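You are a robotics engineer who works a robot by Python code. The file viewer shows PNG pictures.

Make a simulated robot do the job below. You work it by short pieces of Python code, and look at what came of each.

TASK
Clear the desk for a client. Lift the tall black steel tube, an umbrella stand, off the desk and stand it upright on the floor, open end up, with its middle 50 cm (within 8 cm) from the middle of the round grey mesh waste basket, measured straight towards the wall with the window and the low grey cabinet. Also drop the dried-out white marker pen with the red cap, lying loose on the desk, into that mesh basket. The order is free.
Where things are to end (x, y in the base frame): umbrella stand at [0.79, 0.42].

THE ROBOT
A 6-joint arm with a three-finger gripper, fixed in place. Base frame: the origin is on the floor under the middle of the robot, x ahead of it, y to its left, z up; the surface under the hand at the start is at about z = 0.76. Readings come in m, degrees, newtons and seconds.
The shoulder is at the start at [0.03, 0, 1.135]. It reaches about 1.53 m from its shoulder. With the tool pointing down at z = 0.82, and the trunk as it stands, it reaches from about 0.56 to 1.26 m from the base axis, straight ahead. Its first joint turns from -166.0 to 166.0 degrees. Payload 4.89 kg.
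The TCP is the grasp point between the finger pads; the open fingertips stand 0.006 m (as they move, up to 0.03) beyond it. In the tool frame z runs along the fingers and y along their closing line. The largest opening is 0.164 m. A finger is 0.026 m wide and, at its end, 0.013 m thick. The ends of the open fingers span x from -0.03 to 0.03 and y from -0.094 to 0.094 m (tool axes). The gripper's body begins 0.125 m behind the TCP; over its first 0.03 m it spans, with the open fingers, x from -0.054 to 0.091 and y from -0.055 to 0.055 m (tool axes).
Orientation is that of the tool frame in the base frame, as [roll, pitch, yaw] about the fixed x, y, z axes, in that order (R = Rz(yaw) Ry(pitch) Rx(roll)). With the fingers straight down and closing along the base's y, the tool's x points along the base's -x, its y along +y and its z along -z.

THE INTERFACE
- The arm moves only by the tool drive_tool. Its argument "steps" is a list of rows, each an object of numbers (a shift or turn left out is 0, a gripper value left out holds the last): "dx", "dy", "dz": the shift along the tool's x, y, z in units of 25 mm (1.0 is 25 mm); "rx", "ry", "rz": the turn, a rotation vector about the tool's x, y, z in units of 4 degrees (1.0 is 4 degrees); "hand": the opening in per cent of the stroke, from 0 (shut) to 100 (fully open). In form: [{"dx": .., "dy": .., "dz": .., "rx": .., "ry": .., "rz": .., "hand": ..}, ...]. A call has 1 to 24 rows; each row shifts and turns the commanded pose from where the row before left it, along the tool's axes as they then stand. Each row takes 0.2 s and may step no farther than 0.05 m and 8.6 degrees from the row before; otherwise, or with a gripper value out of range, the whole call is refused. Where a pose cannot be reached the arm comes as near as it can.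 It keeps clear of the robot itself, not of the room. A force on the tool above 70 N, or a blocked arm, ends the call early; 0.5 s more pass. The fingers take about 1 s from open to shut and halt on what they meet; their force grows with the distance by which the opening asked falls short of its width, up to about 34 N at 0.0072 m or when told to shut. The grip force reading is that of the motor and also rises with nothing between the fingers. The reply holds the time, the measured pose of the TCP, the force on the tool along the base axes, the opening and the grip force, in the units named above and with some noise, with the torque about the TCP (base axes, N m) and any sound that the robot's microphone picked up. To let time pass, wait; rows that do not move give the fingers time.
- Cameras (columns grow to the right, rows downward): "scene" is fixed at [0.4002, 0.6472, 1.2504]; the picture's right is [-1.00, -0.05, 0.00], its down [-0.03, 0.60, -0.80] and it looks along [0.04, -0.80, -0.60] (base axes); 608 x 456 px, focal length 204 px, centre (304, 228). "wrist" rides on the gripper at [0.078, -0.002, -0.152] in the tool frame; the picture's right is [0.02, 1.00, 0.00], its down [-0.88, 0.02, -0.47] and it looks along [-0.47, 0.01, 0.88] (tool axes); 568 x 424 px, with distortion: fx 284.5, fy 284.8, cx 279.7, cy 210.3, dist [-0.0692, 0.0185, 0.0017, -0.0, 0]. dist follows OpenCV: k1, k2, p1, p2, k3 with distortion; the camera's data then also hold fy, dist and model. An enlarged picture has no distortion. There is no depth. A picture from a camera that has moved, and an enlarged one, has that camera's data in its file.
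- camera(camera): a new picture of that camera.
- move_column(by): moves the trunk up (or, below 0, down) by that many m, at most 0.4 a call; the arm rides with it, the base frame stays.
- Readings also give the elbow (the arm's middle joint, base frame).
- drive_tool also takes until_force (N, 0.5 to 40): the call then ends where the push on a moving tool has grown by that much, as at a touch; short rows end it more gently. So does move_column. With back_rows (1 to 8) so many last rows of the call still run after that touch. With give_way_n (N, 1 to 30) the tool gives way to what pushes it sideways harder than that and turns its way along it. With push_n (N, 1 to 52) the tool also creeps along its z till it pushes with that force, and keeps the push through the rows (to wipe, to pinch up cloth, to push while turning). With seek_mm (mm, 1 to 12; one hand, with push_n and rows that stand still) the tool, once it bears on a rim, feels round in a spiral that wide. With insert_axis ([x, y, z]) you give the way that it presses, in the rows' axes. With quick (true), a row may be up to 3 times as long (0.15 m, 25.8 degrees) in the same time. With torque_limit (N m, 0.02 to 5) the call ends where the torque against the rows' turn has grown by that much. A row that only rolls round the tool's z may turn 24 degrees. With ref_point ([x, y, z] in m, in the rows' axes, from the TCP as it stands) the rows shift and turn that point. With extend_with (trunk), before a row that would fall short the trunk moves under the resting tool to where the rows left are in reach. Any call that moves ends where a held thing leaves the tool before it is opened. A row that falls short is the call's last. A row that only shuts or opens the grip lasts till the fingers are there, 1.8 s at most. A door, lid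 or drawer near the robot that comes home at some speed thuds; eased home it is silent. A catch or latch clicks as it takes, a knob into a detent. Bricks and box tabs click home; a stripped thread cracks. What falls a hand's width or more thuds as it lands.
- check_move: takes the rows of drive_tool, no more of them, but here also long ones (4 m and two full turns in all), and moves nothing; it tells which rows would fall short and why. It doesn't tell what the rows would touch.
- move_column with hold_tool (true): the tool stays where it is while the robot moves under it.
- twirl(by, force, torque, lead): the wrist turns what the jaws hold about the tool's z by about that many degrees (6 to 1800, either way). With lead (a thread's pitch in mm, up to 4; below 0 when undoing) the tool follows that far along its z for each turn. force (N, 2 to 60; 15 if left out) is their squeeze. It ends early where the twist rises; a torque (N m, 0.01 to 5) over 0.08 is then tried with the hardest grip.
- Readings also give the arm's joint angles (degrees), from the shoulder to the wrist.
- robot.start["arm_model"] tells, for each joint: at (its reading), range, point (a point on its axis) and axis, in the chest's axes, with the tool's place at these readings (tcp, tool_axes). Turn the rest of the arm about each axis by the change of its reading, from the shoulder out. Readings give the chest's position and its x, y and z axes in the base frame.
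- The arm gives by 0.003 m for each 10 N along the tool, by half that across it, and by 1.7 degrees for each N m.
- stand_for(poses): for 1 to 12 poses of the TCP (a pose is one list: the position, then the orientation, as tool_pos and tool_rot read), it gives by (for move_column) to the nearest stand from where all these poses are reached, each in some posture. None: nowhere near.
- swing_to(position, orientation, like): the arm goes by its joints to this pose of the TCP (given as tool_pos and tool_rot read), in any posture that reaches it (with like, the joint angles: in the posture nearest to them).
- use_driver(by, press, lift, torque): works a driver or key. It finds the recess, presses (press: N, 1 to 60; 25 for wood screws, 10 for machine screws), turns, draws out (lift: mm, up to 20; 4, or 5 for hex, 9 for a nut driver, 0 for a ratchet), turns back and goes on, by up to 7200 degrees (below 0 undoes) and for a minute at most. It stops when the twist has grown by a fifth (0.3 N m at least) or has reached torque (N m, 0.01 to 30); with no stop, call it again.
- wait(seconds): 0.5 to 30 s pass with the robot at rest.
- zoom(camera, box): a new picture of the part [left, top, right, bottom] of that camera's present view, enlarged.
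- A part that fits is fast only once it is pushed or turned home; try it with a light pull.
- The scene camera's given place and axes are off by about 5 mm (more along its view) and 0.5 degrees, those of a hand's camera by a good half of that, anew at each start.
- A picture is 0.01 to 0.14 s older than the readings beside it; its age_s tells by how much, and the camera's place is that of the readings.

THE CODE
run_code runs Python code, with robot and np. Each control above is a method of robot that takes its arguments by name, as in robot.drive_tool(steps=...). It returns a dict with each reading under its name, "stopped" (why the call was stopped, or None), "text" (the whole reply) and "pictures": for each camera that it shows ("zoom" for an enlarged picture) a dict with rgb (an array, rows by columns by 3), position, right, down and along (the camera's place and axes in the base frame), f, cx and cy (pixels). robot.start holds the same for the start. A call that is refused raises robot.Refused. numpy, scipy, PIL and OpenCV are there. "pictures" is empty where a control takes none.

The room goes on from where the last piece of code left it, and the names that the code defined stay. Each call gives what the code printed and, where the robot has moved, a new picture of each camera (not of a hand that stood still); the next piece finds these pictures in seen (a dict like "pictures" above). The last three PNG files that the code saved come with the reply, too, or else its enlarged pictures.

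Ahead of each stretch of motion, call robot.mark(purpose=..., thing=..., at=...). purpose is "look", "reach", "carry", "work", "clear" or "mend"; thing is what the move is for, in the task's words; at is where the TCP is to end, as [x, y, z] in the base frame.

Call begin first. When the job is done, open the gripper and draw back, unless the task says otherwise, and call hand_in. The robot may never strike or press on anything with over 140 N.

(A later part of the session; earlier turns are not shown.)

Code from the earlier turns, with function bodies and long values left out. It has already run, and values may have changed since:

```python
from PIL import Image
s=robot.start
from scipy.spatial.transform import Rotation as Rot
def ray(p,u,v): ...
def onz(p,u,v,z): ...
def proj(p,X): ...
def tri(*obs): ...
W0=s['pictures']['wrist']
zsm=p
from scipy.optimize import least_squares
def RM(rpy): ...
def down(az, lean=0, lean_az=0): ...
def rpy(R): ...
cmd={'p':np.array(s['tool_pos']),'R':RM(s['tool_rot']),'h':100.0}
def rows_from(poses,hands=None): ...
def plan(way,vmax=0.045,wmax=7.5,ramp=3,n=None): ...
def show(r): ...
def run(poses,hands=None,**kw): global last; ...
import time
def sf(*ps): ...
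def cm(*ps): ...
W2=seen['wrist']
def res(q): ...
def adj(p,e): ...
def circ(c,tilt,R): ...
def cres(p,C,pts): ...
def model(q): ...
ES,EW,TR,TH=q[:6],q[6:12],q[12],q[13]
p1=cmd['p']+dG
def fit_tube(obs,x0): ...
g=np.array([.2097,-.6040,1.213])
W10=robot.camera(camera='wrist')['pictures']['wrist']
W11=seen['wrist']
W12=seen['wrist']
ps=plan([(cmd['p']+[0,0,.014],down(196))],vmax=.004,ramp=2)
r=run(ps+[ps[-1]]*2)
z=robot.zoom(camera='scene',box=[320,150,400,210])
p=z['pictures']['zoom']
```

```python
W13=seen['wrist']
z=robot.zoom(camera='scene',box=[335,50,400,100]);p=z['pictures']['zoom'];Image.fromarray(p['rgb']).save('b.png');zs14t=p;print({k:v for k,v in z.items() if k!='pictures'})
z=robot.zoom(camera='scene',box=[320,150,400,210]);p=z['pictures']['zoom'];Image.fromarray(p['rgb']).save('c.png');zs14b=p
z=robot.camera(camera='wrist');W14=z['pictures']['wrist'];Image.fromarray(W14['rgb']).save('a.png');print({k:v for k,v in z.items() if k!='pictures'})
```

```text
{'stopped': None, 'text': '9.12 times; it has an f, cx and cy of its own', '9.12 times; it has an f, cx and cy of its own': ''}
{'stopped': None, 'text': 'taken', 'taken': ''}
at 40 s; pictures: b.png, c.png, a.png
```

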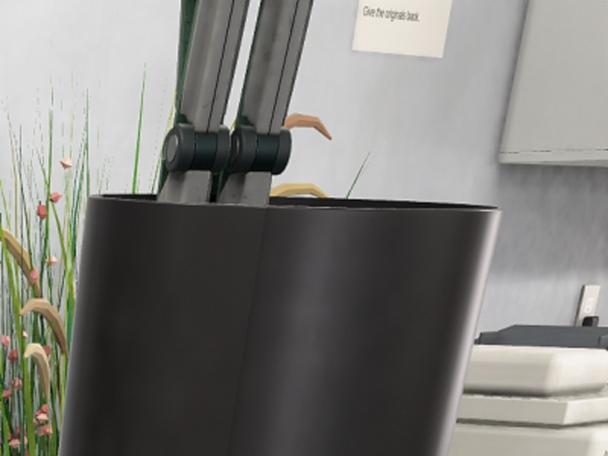

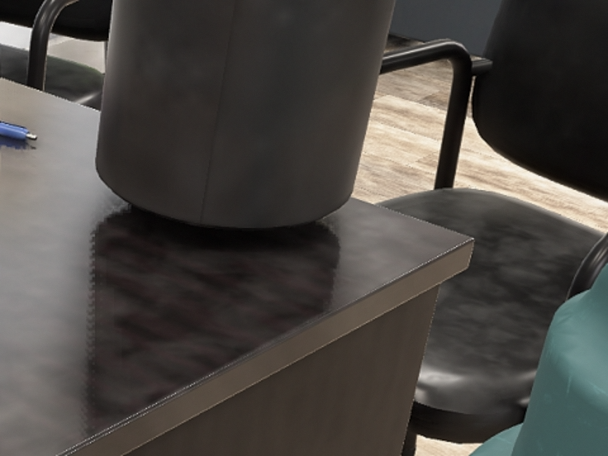

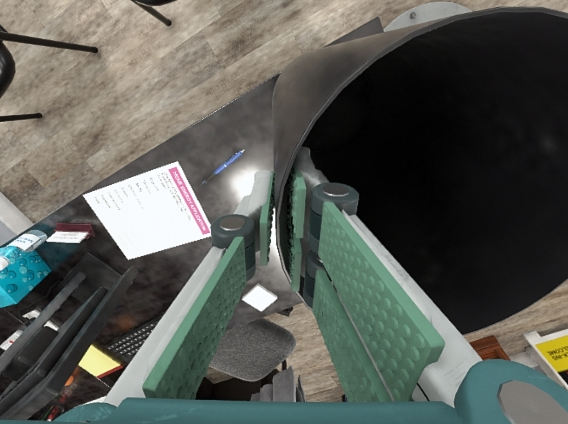

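```python
for i in range(2):
    r=robot.wait(seconds=0.5);last=r;show(r);print(r['mean force'])
z=robot.zoom(camera='scene',box=[335,50,400,100]);p=z['pictures']['zoom'];Image.fromarray(p['rgb']).save('b.png');zs15t=p
z=robot.zoom(camera='scene',box=[320,150,400,210]);p=z['pictures']['zoom'];Image.fromarray(p['rgb']).save('c.png');zs15b=p
```

```text
{'stopped': None, 'time': 40.6, 'tool_pos': [0.2082, -0.6048, 1.2422], 'tool_rot': [-179.7, 0.2, -164.5], 'contact_force': [-1.2, 0.2, -16.0], 'moment': [-1.58, 0.58, -0.12], 'gripper_width': 0.0092, 'grip_force': 33.5, 'joint angles': [73.6, -1.7, 0.0, 93.8, 0.1, 89.6, -89.1], 'trunk travel left (down, up)': [-0.03, 0.36]}
[0.29, 0.45, -15.5]
{'stopped': None, 'time': 41.1, 'tool_pos': [0.2086, -0.6034, 1.2422], 'tool_rot': [179.9, 1.0, -164.6], 'contact_force': [-2.6, 0.2, -14.9], 'moment': [-1.46, 0.46, -0.1], 'gripper_width': 0.0092, 'grip_force': 33.6, 'joint angles': [74.0, -1.5, 0.0, 93.7, 0.9, 90.2, -89.4], 'trunk travel left (down, up)': [-0.03, 0.36]}
[0.07, 0.26, -15.7]
at 41 s; pictures: scene, wrist, b.png, c.png
```

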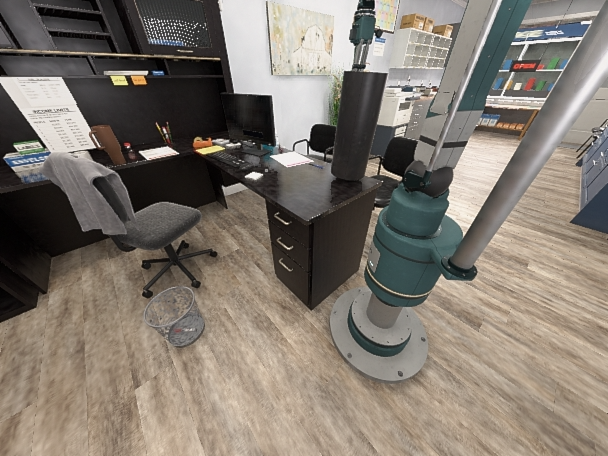

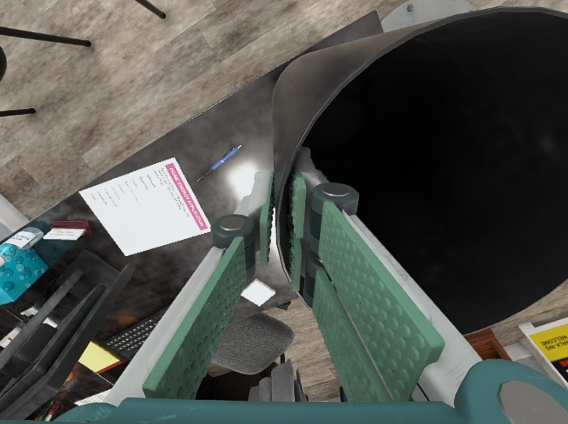

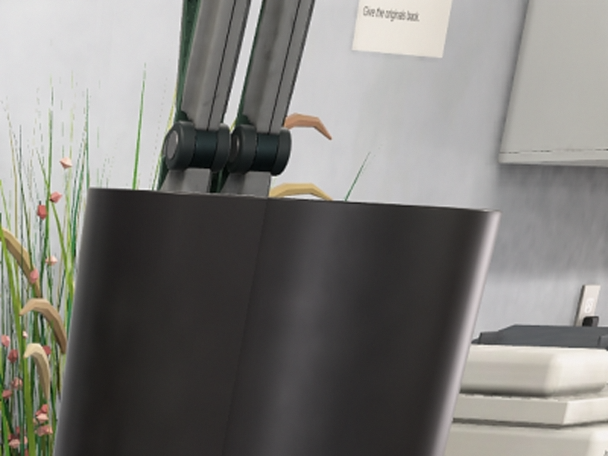

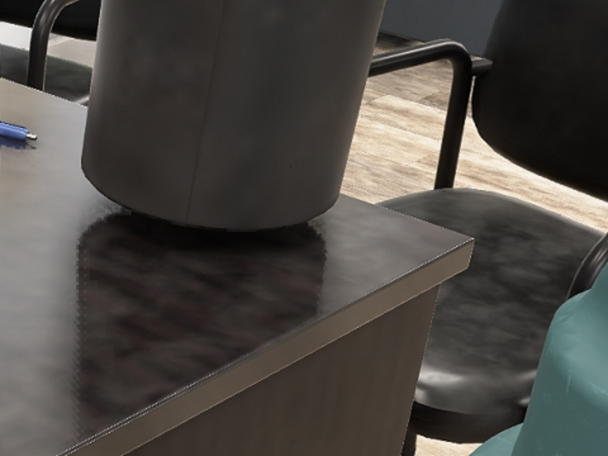

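```python
W15=seen['wrist']
for t in [0.62,0.63]:
    r=robot.wait(seconds=t);last=r;show(r);print(r['mean force'])
W16=robot.camera(camera='wrist')['pictures']['wrist']
def rimrow(W,cols=(470,520,560)):
    g=W['rgb'].astype(float).mean(2);out=[]
    for c in cols:
        col=g[200:400,c-1:c+2].mean(1);i=np.argmax(col>30);out.append(round(200+i-(col[i]-30)/(col[i]-col[i-1]),1))
    return out
for W in [W11,W12,W13,W15,W16]:print(rimrow(W))
```

```text
{'stopped': None, 'time': 41.7, 'tool_pos': [0.2098, -0.6048, 1.242], 'tool_rot': [-179.8, -1.2, -164.1], 'contact_force': [-1.7, 0.5, -15.0], 'moment': [-1.58, 0.94, 0.13], 'gripper_width': 0.0092, 'grip_force': 33.9, 'joint angles': [73.0, -1.7, 0.0, 93.8, -1.2, 89.8, -88.8], 'trunk travel left (down, up)': [-0.03, 0.36]}
[-0.06, -0.11, -16.1]
{'stopped': None, 'time': 42.3, 'tool_pos': [0.2084, -0.6044, 1.2429], 'tool_rot': [-179.6, -1.9, -164.5], 'contact_force': [0.0, -1.0, -16.4], 'moment': [-1.73, 1.07, 0.12], 'gripper_width': 0.0092, 'grip_force': 33.4, 'joint angles': [72.6, -1.7, 0.0, 93.7, -1.9, 89.7, -88.3], 'trunk travel left (down, up)': [-0.03, 0.36]}
[-0.11, -0.23, -15.56]
[np.float64(337.1), np.float64(318.0), np.float64(293.7)]
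[np.float64(332.1), np.float64(310.9), np.float64(284.3)]
[np.float64(331.2), np.float64(309.4), np.float64(282.6)]
[np.float64(331.7), np.float64(310.1), np.float64(282.6)]
[np.float64(331.3), np.float64(309.3), np.float64(281.8)]
at 42 s; pictures: scene, wrist
```

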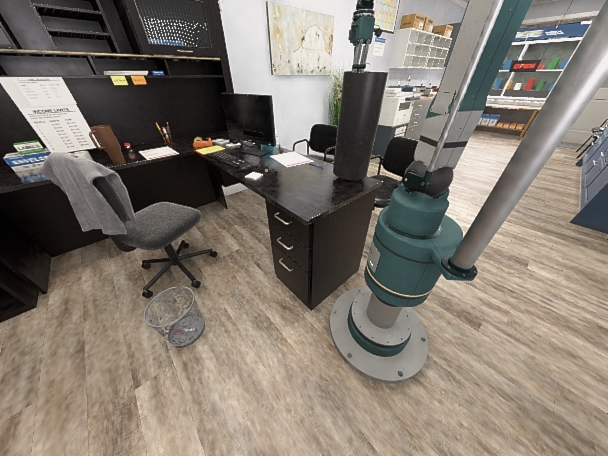

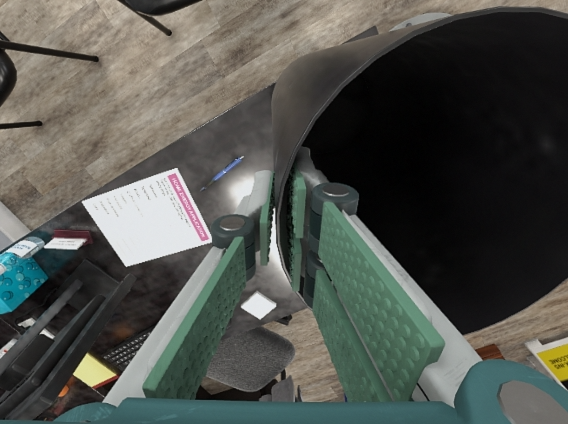

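```python
B0=np.stack([W0['right'],W0['down'],W0['along']],1);Ct=RM(s['tool_rot']).as_matrix().T@B0
def toolR(W): return Rot.from_matrix(np.stack([W['right'],W['down'],W['along']],1)@Ct.T)
def sample(n,dt):
    L=[]
    for i in range(n):
        time.sleep(dt);L.append(robot.camera(camera='wrist')['pictures']['wrist'])
    for W in L:print(np.degrees((cmd['R'].inv()*toolR(W)).as_rotvec()).round(2),[float(x) for x in rimrow(W)])
    return L
L=sample(16,.06)
```

```text
[0.22 1.88 0.35] [331.3, 309.3, 281.7]
[0.22 1.88 0.35] [331.4, 309.4, 282.0]
[0.22 1.88 0.35] [331.3, 309.2, 281.6]
[0.22 1.88 0.35] [331.3, 309.2, 281.6]
[0.22 1.88 0.35] [331.3, 309.2, 281.5]
[0.22 1.88 0.35] [331.5, 309.5, 282.1]
[0.22 1.88 0.35] [331.3, 309.3, 281.9]
[0.22 1.88 0.35] [331.5, 309.5, 282.1]
[0.22 1.88 0.35] [331.3, 309.2, 281.8]
[0.22 1.88 0.35] [331.4, 309.5, 282.0]
[0.22 1.88 0.35] [331.4, 309.4, 282.0]
[0.22 1.88 0.35] [331.4, 309.4, 282.1]
[0.22 1.88 0.35] [331.3, 309.3, 281.8]
[0.22 1.88 0.35] [331.5, 309.5, 282.1]
[0.22 1.88 0.35] [331.4, 309.4, 282.0]
[0.22 1.88 0.35] [331.3, 309.3, 281.8]
at 42 s; pictures: none, as the robot has not moved
```

```python
D=down(196)
full=[([.30,-.578,1.258],D),([.52,-.445,1.262],D),([.68,-.27,1.262],D),([.765,-.09,1.25],D),([.812,.20,.98],D),([.817,.327,.62],D),([.817,.327,.43],D)]
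c=robot.check_move(steps=rows_from(full))['text'];print(c)
if c.startswith('every'):
    robot.mark(purpose='carry',thing='umbrella stand (black steel tube)',at=[.817,.327,.452])
    ps=plan(full[:2],vmax=.03,ramp=6);print(len(ps))
    r=run(ps)
    W17=robot.camera(camera='wrist')['pictures']['wrist'];print(rimrow(W17))
    z=robot.zoom(camera='scene',box=[210,40,390,220]);p=z['pictures']['zoom'];Image.fromarray(p['rgb']).save('b.png')
```

```text
every row is in reach
18
time: 46.4
tool_pos: [0.52, -0.4433, 1.2635]
tool_rot: [179.2, 2.9, -164.4]
contact_force: [-2.0, -0.7, -14.8]
moment: [-1.25, -0.16, -0.27]
gripper_width: 0.0087
grip_force: 33.5
joint angles: [43.4, 0.8, 0.0, 91.7, 2.8, 89.0, -58.9]
elbow: [0.0359, -0.0053, 1.574]
joints allow a turn about the tool's z of: [230.0, -110.0]
trunk travel left (down, up): [-0.03, 0.36]
chest position: [0.0004, 0.0001, 0.9833]
chest axes: [[1.0, 0.0, 0.0001], [0.0, 1.0, 0.0002], [-0.0001, -0.0002, 1.0]]
[np.float64(330.2), np.float64(308.4), np.float64(281.3)]
at 46 s; pictures: scene, wrist, b.png
```

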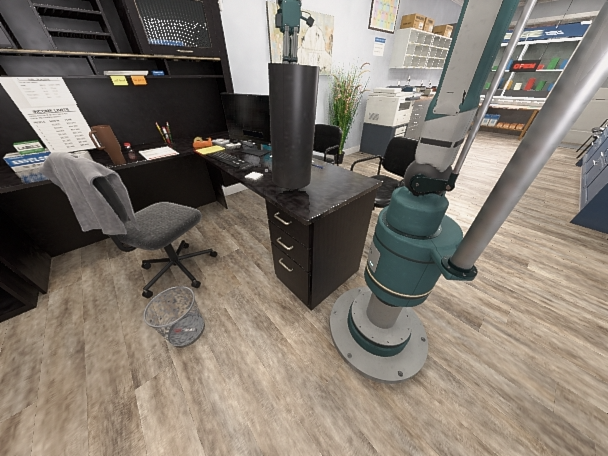

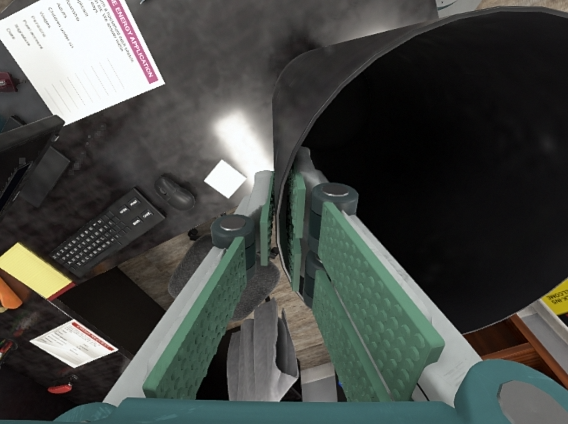

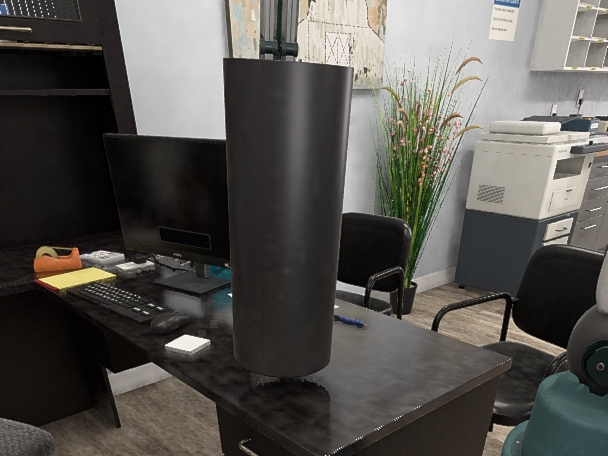

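```python
ps=plan([([.68,-.27,1.264],D),([.755,-.10,1.255],D),([.812,.20,.97],D)],vmax=.046,ramp=5);print(len(ps))
assert len(ps)<=24
r=run(ps)
W18=robot.camera(camera='wrist')['pictures']['wrist'];print(rimrow(W18));Image.fromarray(W18['rgb']).save('a.png')
if not r['stopped']:
    ps=plan([([.817,.31,.70],D),([.817,.327,.49],D)],vmax=.046,ramp=5);print(len(ps))
    r=run(ps)
    W19=robot.camera(camera='wrist')['pictures']['wrist'];print(rimrow(W19))
z=robot.zoom(camera='scene',box=[110,310,290,450]);p=z['pictures']['zoom'];Image.fromarray(p['rgb']).save('b.png');zs19=p
```

```text
24
time: 51.7
tool_pos: [0.8144, 0.2013, 0.9714]
tool_rot: [179.8, 2.6, -164.2]
contact_force: [3.6, 1.2, -16.9]
moment: [-1.2, -1.74, -0.22]
gripper_width: 0.0087
grip_force: 33.9
joint angles: [-14.3, 21.6, 0.0, 119.2, 0.3, 87.4, -1.6]
elbow: [0.2403, 0.0561, 1.5386]
joints allow a turn about the tool's z of: [170.0, -170.0]
trunk travel left (down, up): [-0.03, 0.36]
chest position: [0.0007, 0.0004, 0.9833]
chest axes: [[1.0, 0.0, -0.0002], [0.0, 1.0, -0.0001], [0.0002, 0.0001, 1.0]]
[np.float64(329.2), np.float64(299.9), np.float64(268.5)]
16
time: 55.4
tool_pos: [0.8203, 0.3278, 0.4905]
tool_rot: [179.5, 0.3, -163.7]
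contact_force: [1.2, 0.3, -19.0]
moment: [-0.84, -1.43, 0.1]
gripper_width: 0.0087
grip_force: 33.3
joint angles: [-22.4, 59.9, 0.0, 154.0, 0.5, 89.6, 6.1]
elbow: [0.5017, 0.1951, 1.2803]
joints allow a turn about the tool's z of: [160.0, -170.0]
trunk travel left (down, up): [-0.03, 0.36]
chest position: [0.0001, -0.0004, 0.9826]
chest axes: [[1.0, 0.0001, -0.0008], [-0.0001, 1.0, -0.0002], [0.0008, 0.0002, 1.0]]
[np.float64(329.8), np.float64(307.7), np.float64(280.4)]
at 55 s; pictures: scene, wrist, a.png, b.png
```

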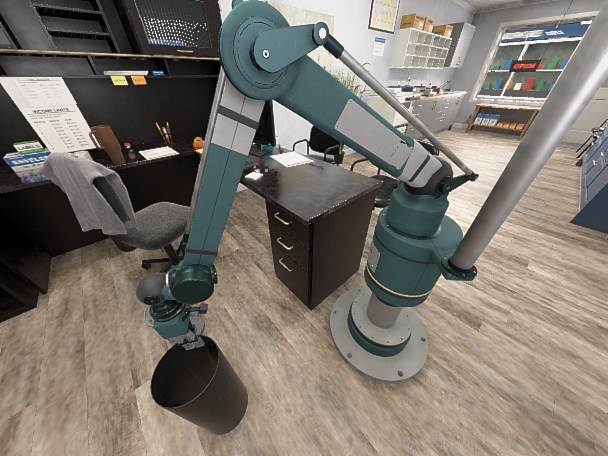

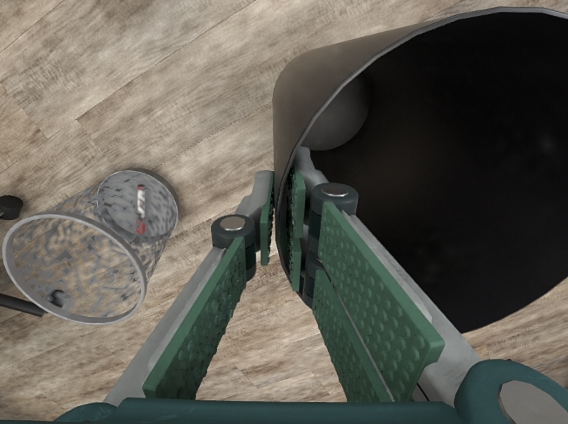

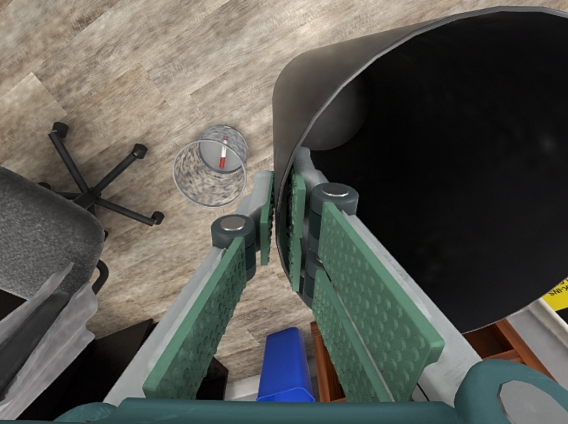

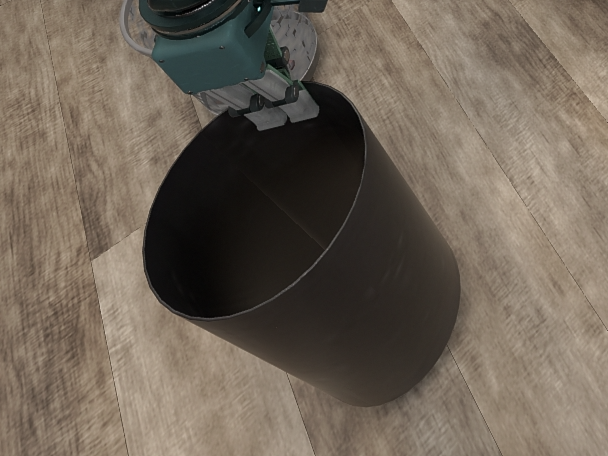

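```python
D2=down(196,1.2,106)
ps=plan([([.817,.327,.449],D2)],vmax=.0045,ramp=3)
r=run(ps+[ps[-1]]*2,until_force=20)
z=robot.zoom(camera='scene',box=[110,310,290,450]);p=z['pictures']['zoom'];Image.fromarray(p['rgb']).save('b.png');zs20=p
```

```text
time: 57.9
tool_pos: [0.8172, 0.3283, 0.4608]
tool_rot: [179.1, -0.3, -163.7]
contact_force: [0.1, 0.3, -14.9]
moment: [-1.3, -0.74, -0.05]
gripper_width: 0.0087
grip_force: 33.8
joint angles: [-22.3, 62.6, 0.0, 155.5, 1.0, 90.1, 5.8]
elbow: [0.5162, 0.1973, 1.257]
joints allow a turn about the tool's z of: [160.0, -170.0]
trunk travel left (down, up): [-0.03, 0.36]
chest position: [-0.0003, -0.0004, 0.9825]
chest axes: [[1.0, 0.0, -0.0004], [0.0, 1.0, -0.0002], [0.0004, 0.0002, 1.0]]
stopped in row 10: the force on the tool changed by as much as was asked; the commanded pose now lies on the row's line, as far along as the tool got
at 58 s; pictures: scene, wrist, b.png
```

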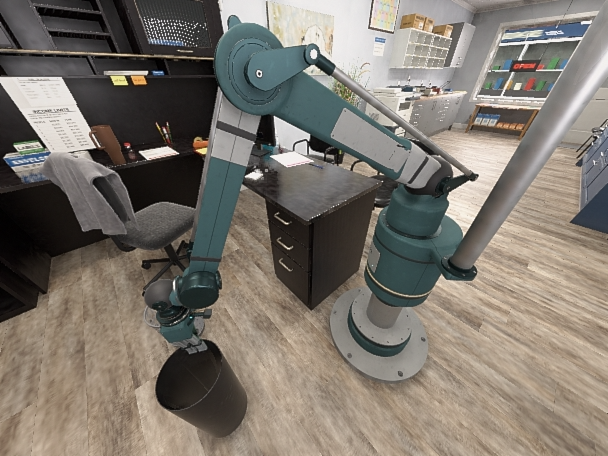

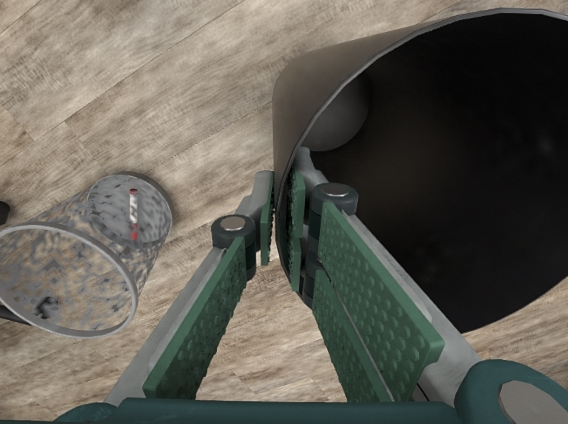

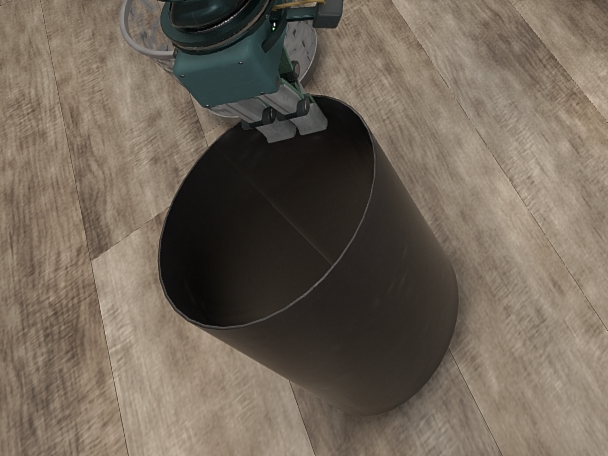

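```python
cmd['p']=np.array([.817,.327,.460]);cmd['R']=D2
ps=plan([([.817,.327,.451],D2)],vmax=.0035,ramp=2)
r=run(ps+[ps[-1]]*2)
z=robot.zoom(camera='scene',box=[110,310,290,450]);p=z['pictures']['zoom'];Image.fromarray(p['rgb']).save('b.png');zs21=p
```

```text
time: 59.4
tool_pos: [0.8171, 0.326, 0.4583]
tool_rot: [178.7, -0.2, -164.0]
contact_force: [-1.9, -5.5, 2.3]
mean force: [-2.19, -5.9, 2.08]
moment: [-1.17, -0.3, 0.1]
gripper_width: 0.0087
grip_force: 33.1
joint angles: [-22.0, 62.9, 0.0, 155.7, 1.3, 90.2, 6.1]
elbow: [0.5162, 0.1996, 1.2519]
joints allow a turn about the tool's z of: [160.0, -170.0]
trunk travel left (down, up): [-0.03, 0.36]
chest position: [0.0, 0.0007, 0.9829]
chest axes: [[1.0, 0.0, 0.0001], [0.0, 1.0, 0.0], [-0.0001, 0.0, 1.0]]
at 59 s; pictures: scene, wrist, b.png
```

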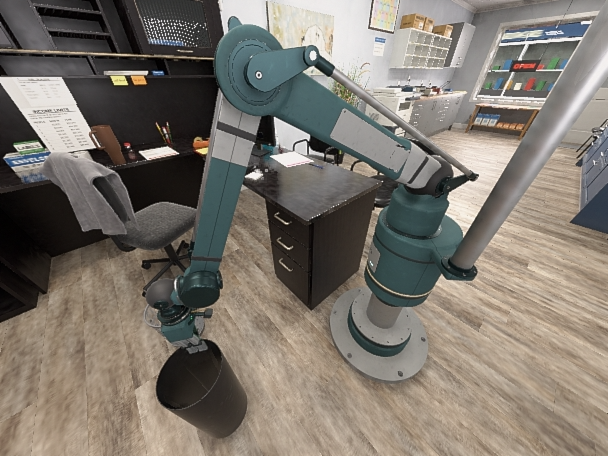

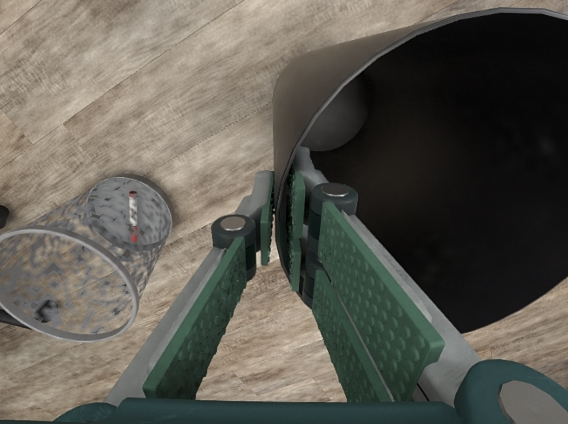

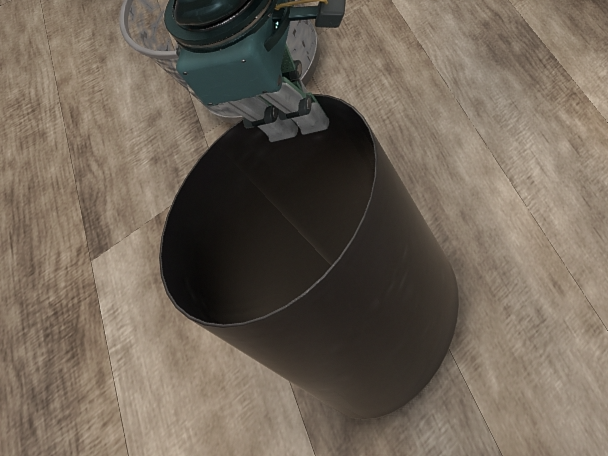

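```python
robot.mark(purpose='clear',thing='umbrella stand (black steel tube)',at=[.815,.315,.68])
r=robot.drive_tool(steps=[{'hand':45}]);last=r;print(r['text'])
W22=robot.camera(camera='wrist')['pictures']['wrist'];Image.fromarray(W22['rgb']).save('a.png')
if np.linalg.norm(r['contact_force'])<2.5:
    ps=plan([([.816,.322,.54],D),([.815,.315,.68],D)],vmax=.04,ramp=3)
    r=run(ps,[45 if p[2]<.56 else 100 for p,_ in ps])
z=robot.zoom(camera='scene',box=[110,310,290,450]);p=z['pictures']['zoom'];Image.fromarray(p['rgb']).save('b.png');zs23=p
```

```text
time: 61.1
tool_pos: [0.817, 0.3258, 0.4578]
tool_rot: [178.5, -0.3, -164.0]
contact_force: [-0.6, -0.7, 0.9]
mean force: [-0.67, -0.84, -1.22]
moment: [-0.01, 0.0, -0.01]
gripper_width: 0.0739
grip_force: 0.0
joint angles: [-22.0, 62.9, 0.0, 155.8, 1.5, 90.2, 5.9]
elbow: [0.5175, 0.2011, 1.2517]
joints allow a turn about the tool's z of: [160.0, -170.0]
trunk travel left (down, up): [-0.03, 0.36]
chest position: [0.0001, 0.0007, 0.9828]
chest axes: [[1.0, 0.0, 0.0], [0.0, 1.0, 0.0], [0.0, 0.0, 1.0]]
time: 63.4
tool_pos: [0.8126, 0.3157, 0.6792]
tool_rot: [-179.5, -0.3, -163.9]
contact_force: [-0.2, 0.1, -0.4]
moment: [0.03, -0.03, 0.04]
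gripper_width: 0.1641
grip_force: 0.2
joint angles: [-22.1, 43.9, 0.0, 142.2, -0.4, 90.3, 6.0]
elbow: [0.4094, 0.1549, 1.4108]
joints allow a turn about the tool's z of: [160.0, -170.0]
trunk travel left (down, up): [-0.03, 0.36]
chest position: [0.0001, 0.0007, 0.9828]
chest axes: [[1.0, 0.0, 0.0], [0.0, 1.0, 0.0], [0.0, 0.0, 1.0]]
at 63 s; pictures: scene, wrist, a.png, b.png
```

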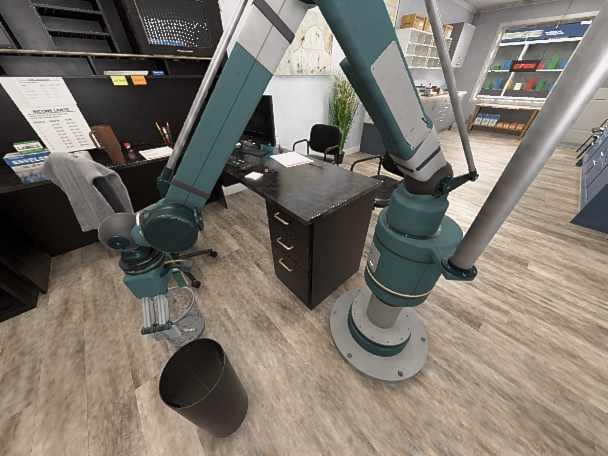

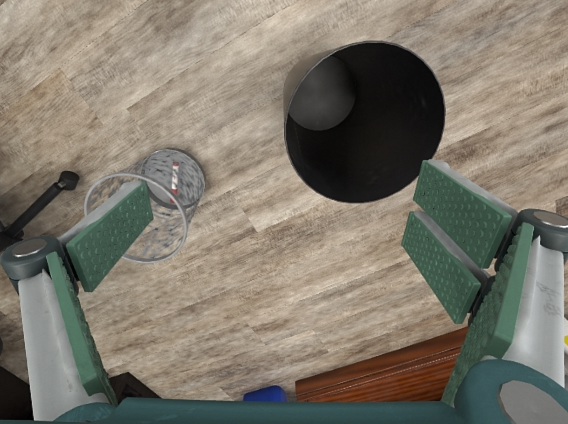

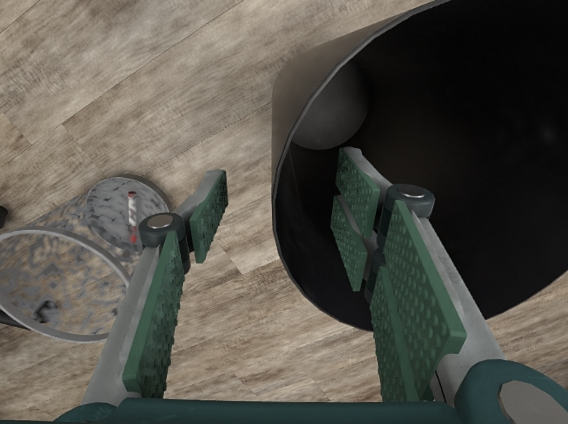

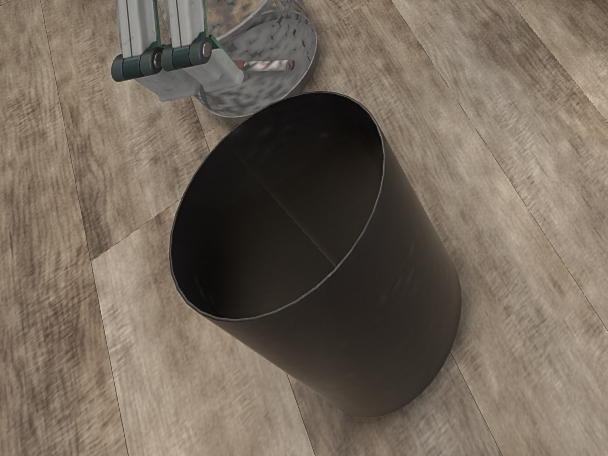

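```python
W23=seen['wrist']
v=fit_tube([(W23,EW,0,[(284,130),(295,92),(325,58),(372,41),(415,54),(441,90),(444,125),(400,190),(360,203),(320,194),(294,166)]),
            (zs23,ES,0,[(170,255),(180,203),(220,142),(275,103),(325,91),(365,106),(385,155),(370,220),(330,273),(275,310),(225,321),(185,303)]),
            (zs23,ES,1,[(462,300),(450,350),(410,398),(370,417)])],[.79,.42,.474,0,0])
obs=[(adj(W19,EW),[(3,252),(20,220),(55,213),(100,226),(135,258),(147,290),(130,316),(90,324),(45,309),(15,282)]),(adj(W23,EW),[(120,173),(155,183),(180,208),(188,230),(175,254),(145,262),(84,205),(95,181)]),
     (adj(W2,EW),[(181,40),(186,75),(205,112),(235,135),(262,143),(310,141),(345,121),(373,86),(384,45)])]
f=least_squares(res,[1.145,.065,.27,.12]);print('basket',f.x,'distance',np.linalg.norm(f.x[:2]-v[:2]),'off target',np.linalg.norm(v[:2]-[.79,.42]))
a=robot.zoom(camera='scene',box=[250,145,330,205])['pictures']['zoom']
Image.fromarray(np.hstack([zsm['rgb'],a['rgb']])).save('a.png')
```

```text
top [0.7833 0.4111 0.4774] axis [-0.0052  0.0044  1.    ] tilt 0.39 base [0.7857 0.4091 0.0032] lowest [0.7097 0.474  0.0026] rms 1.54
basket [1.1465 0.0674 0.2841 0.1183] distance 0.5000867315883317 off target 0.011128151411169643
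at 63 s; pictures: a.png
```

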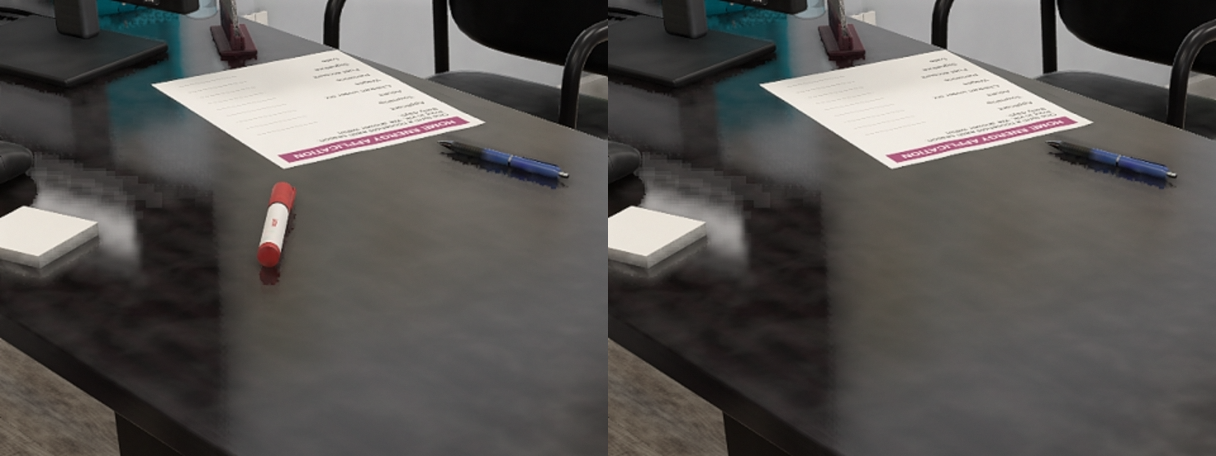

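Request:
hand_in()

```text
Handed in.
```

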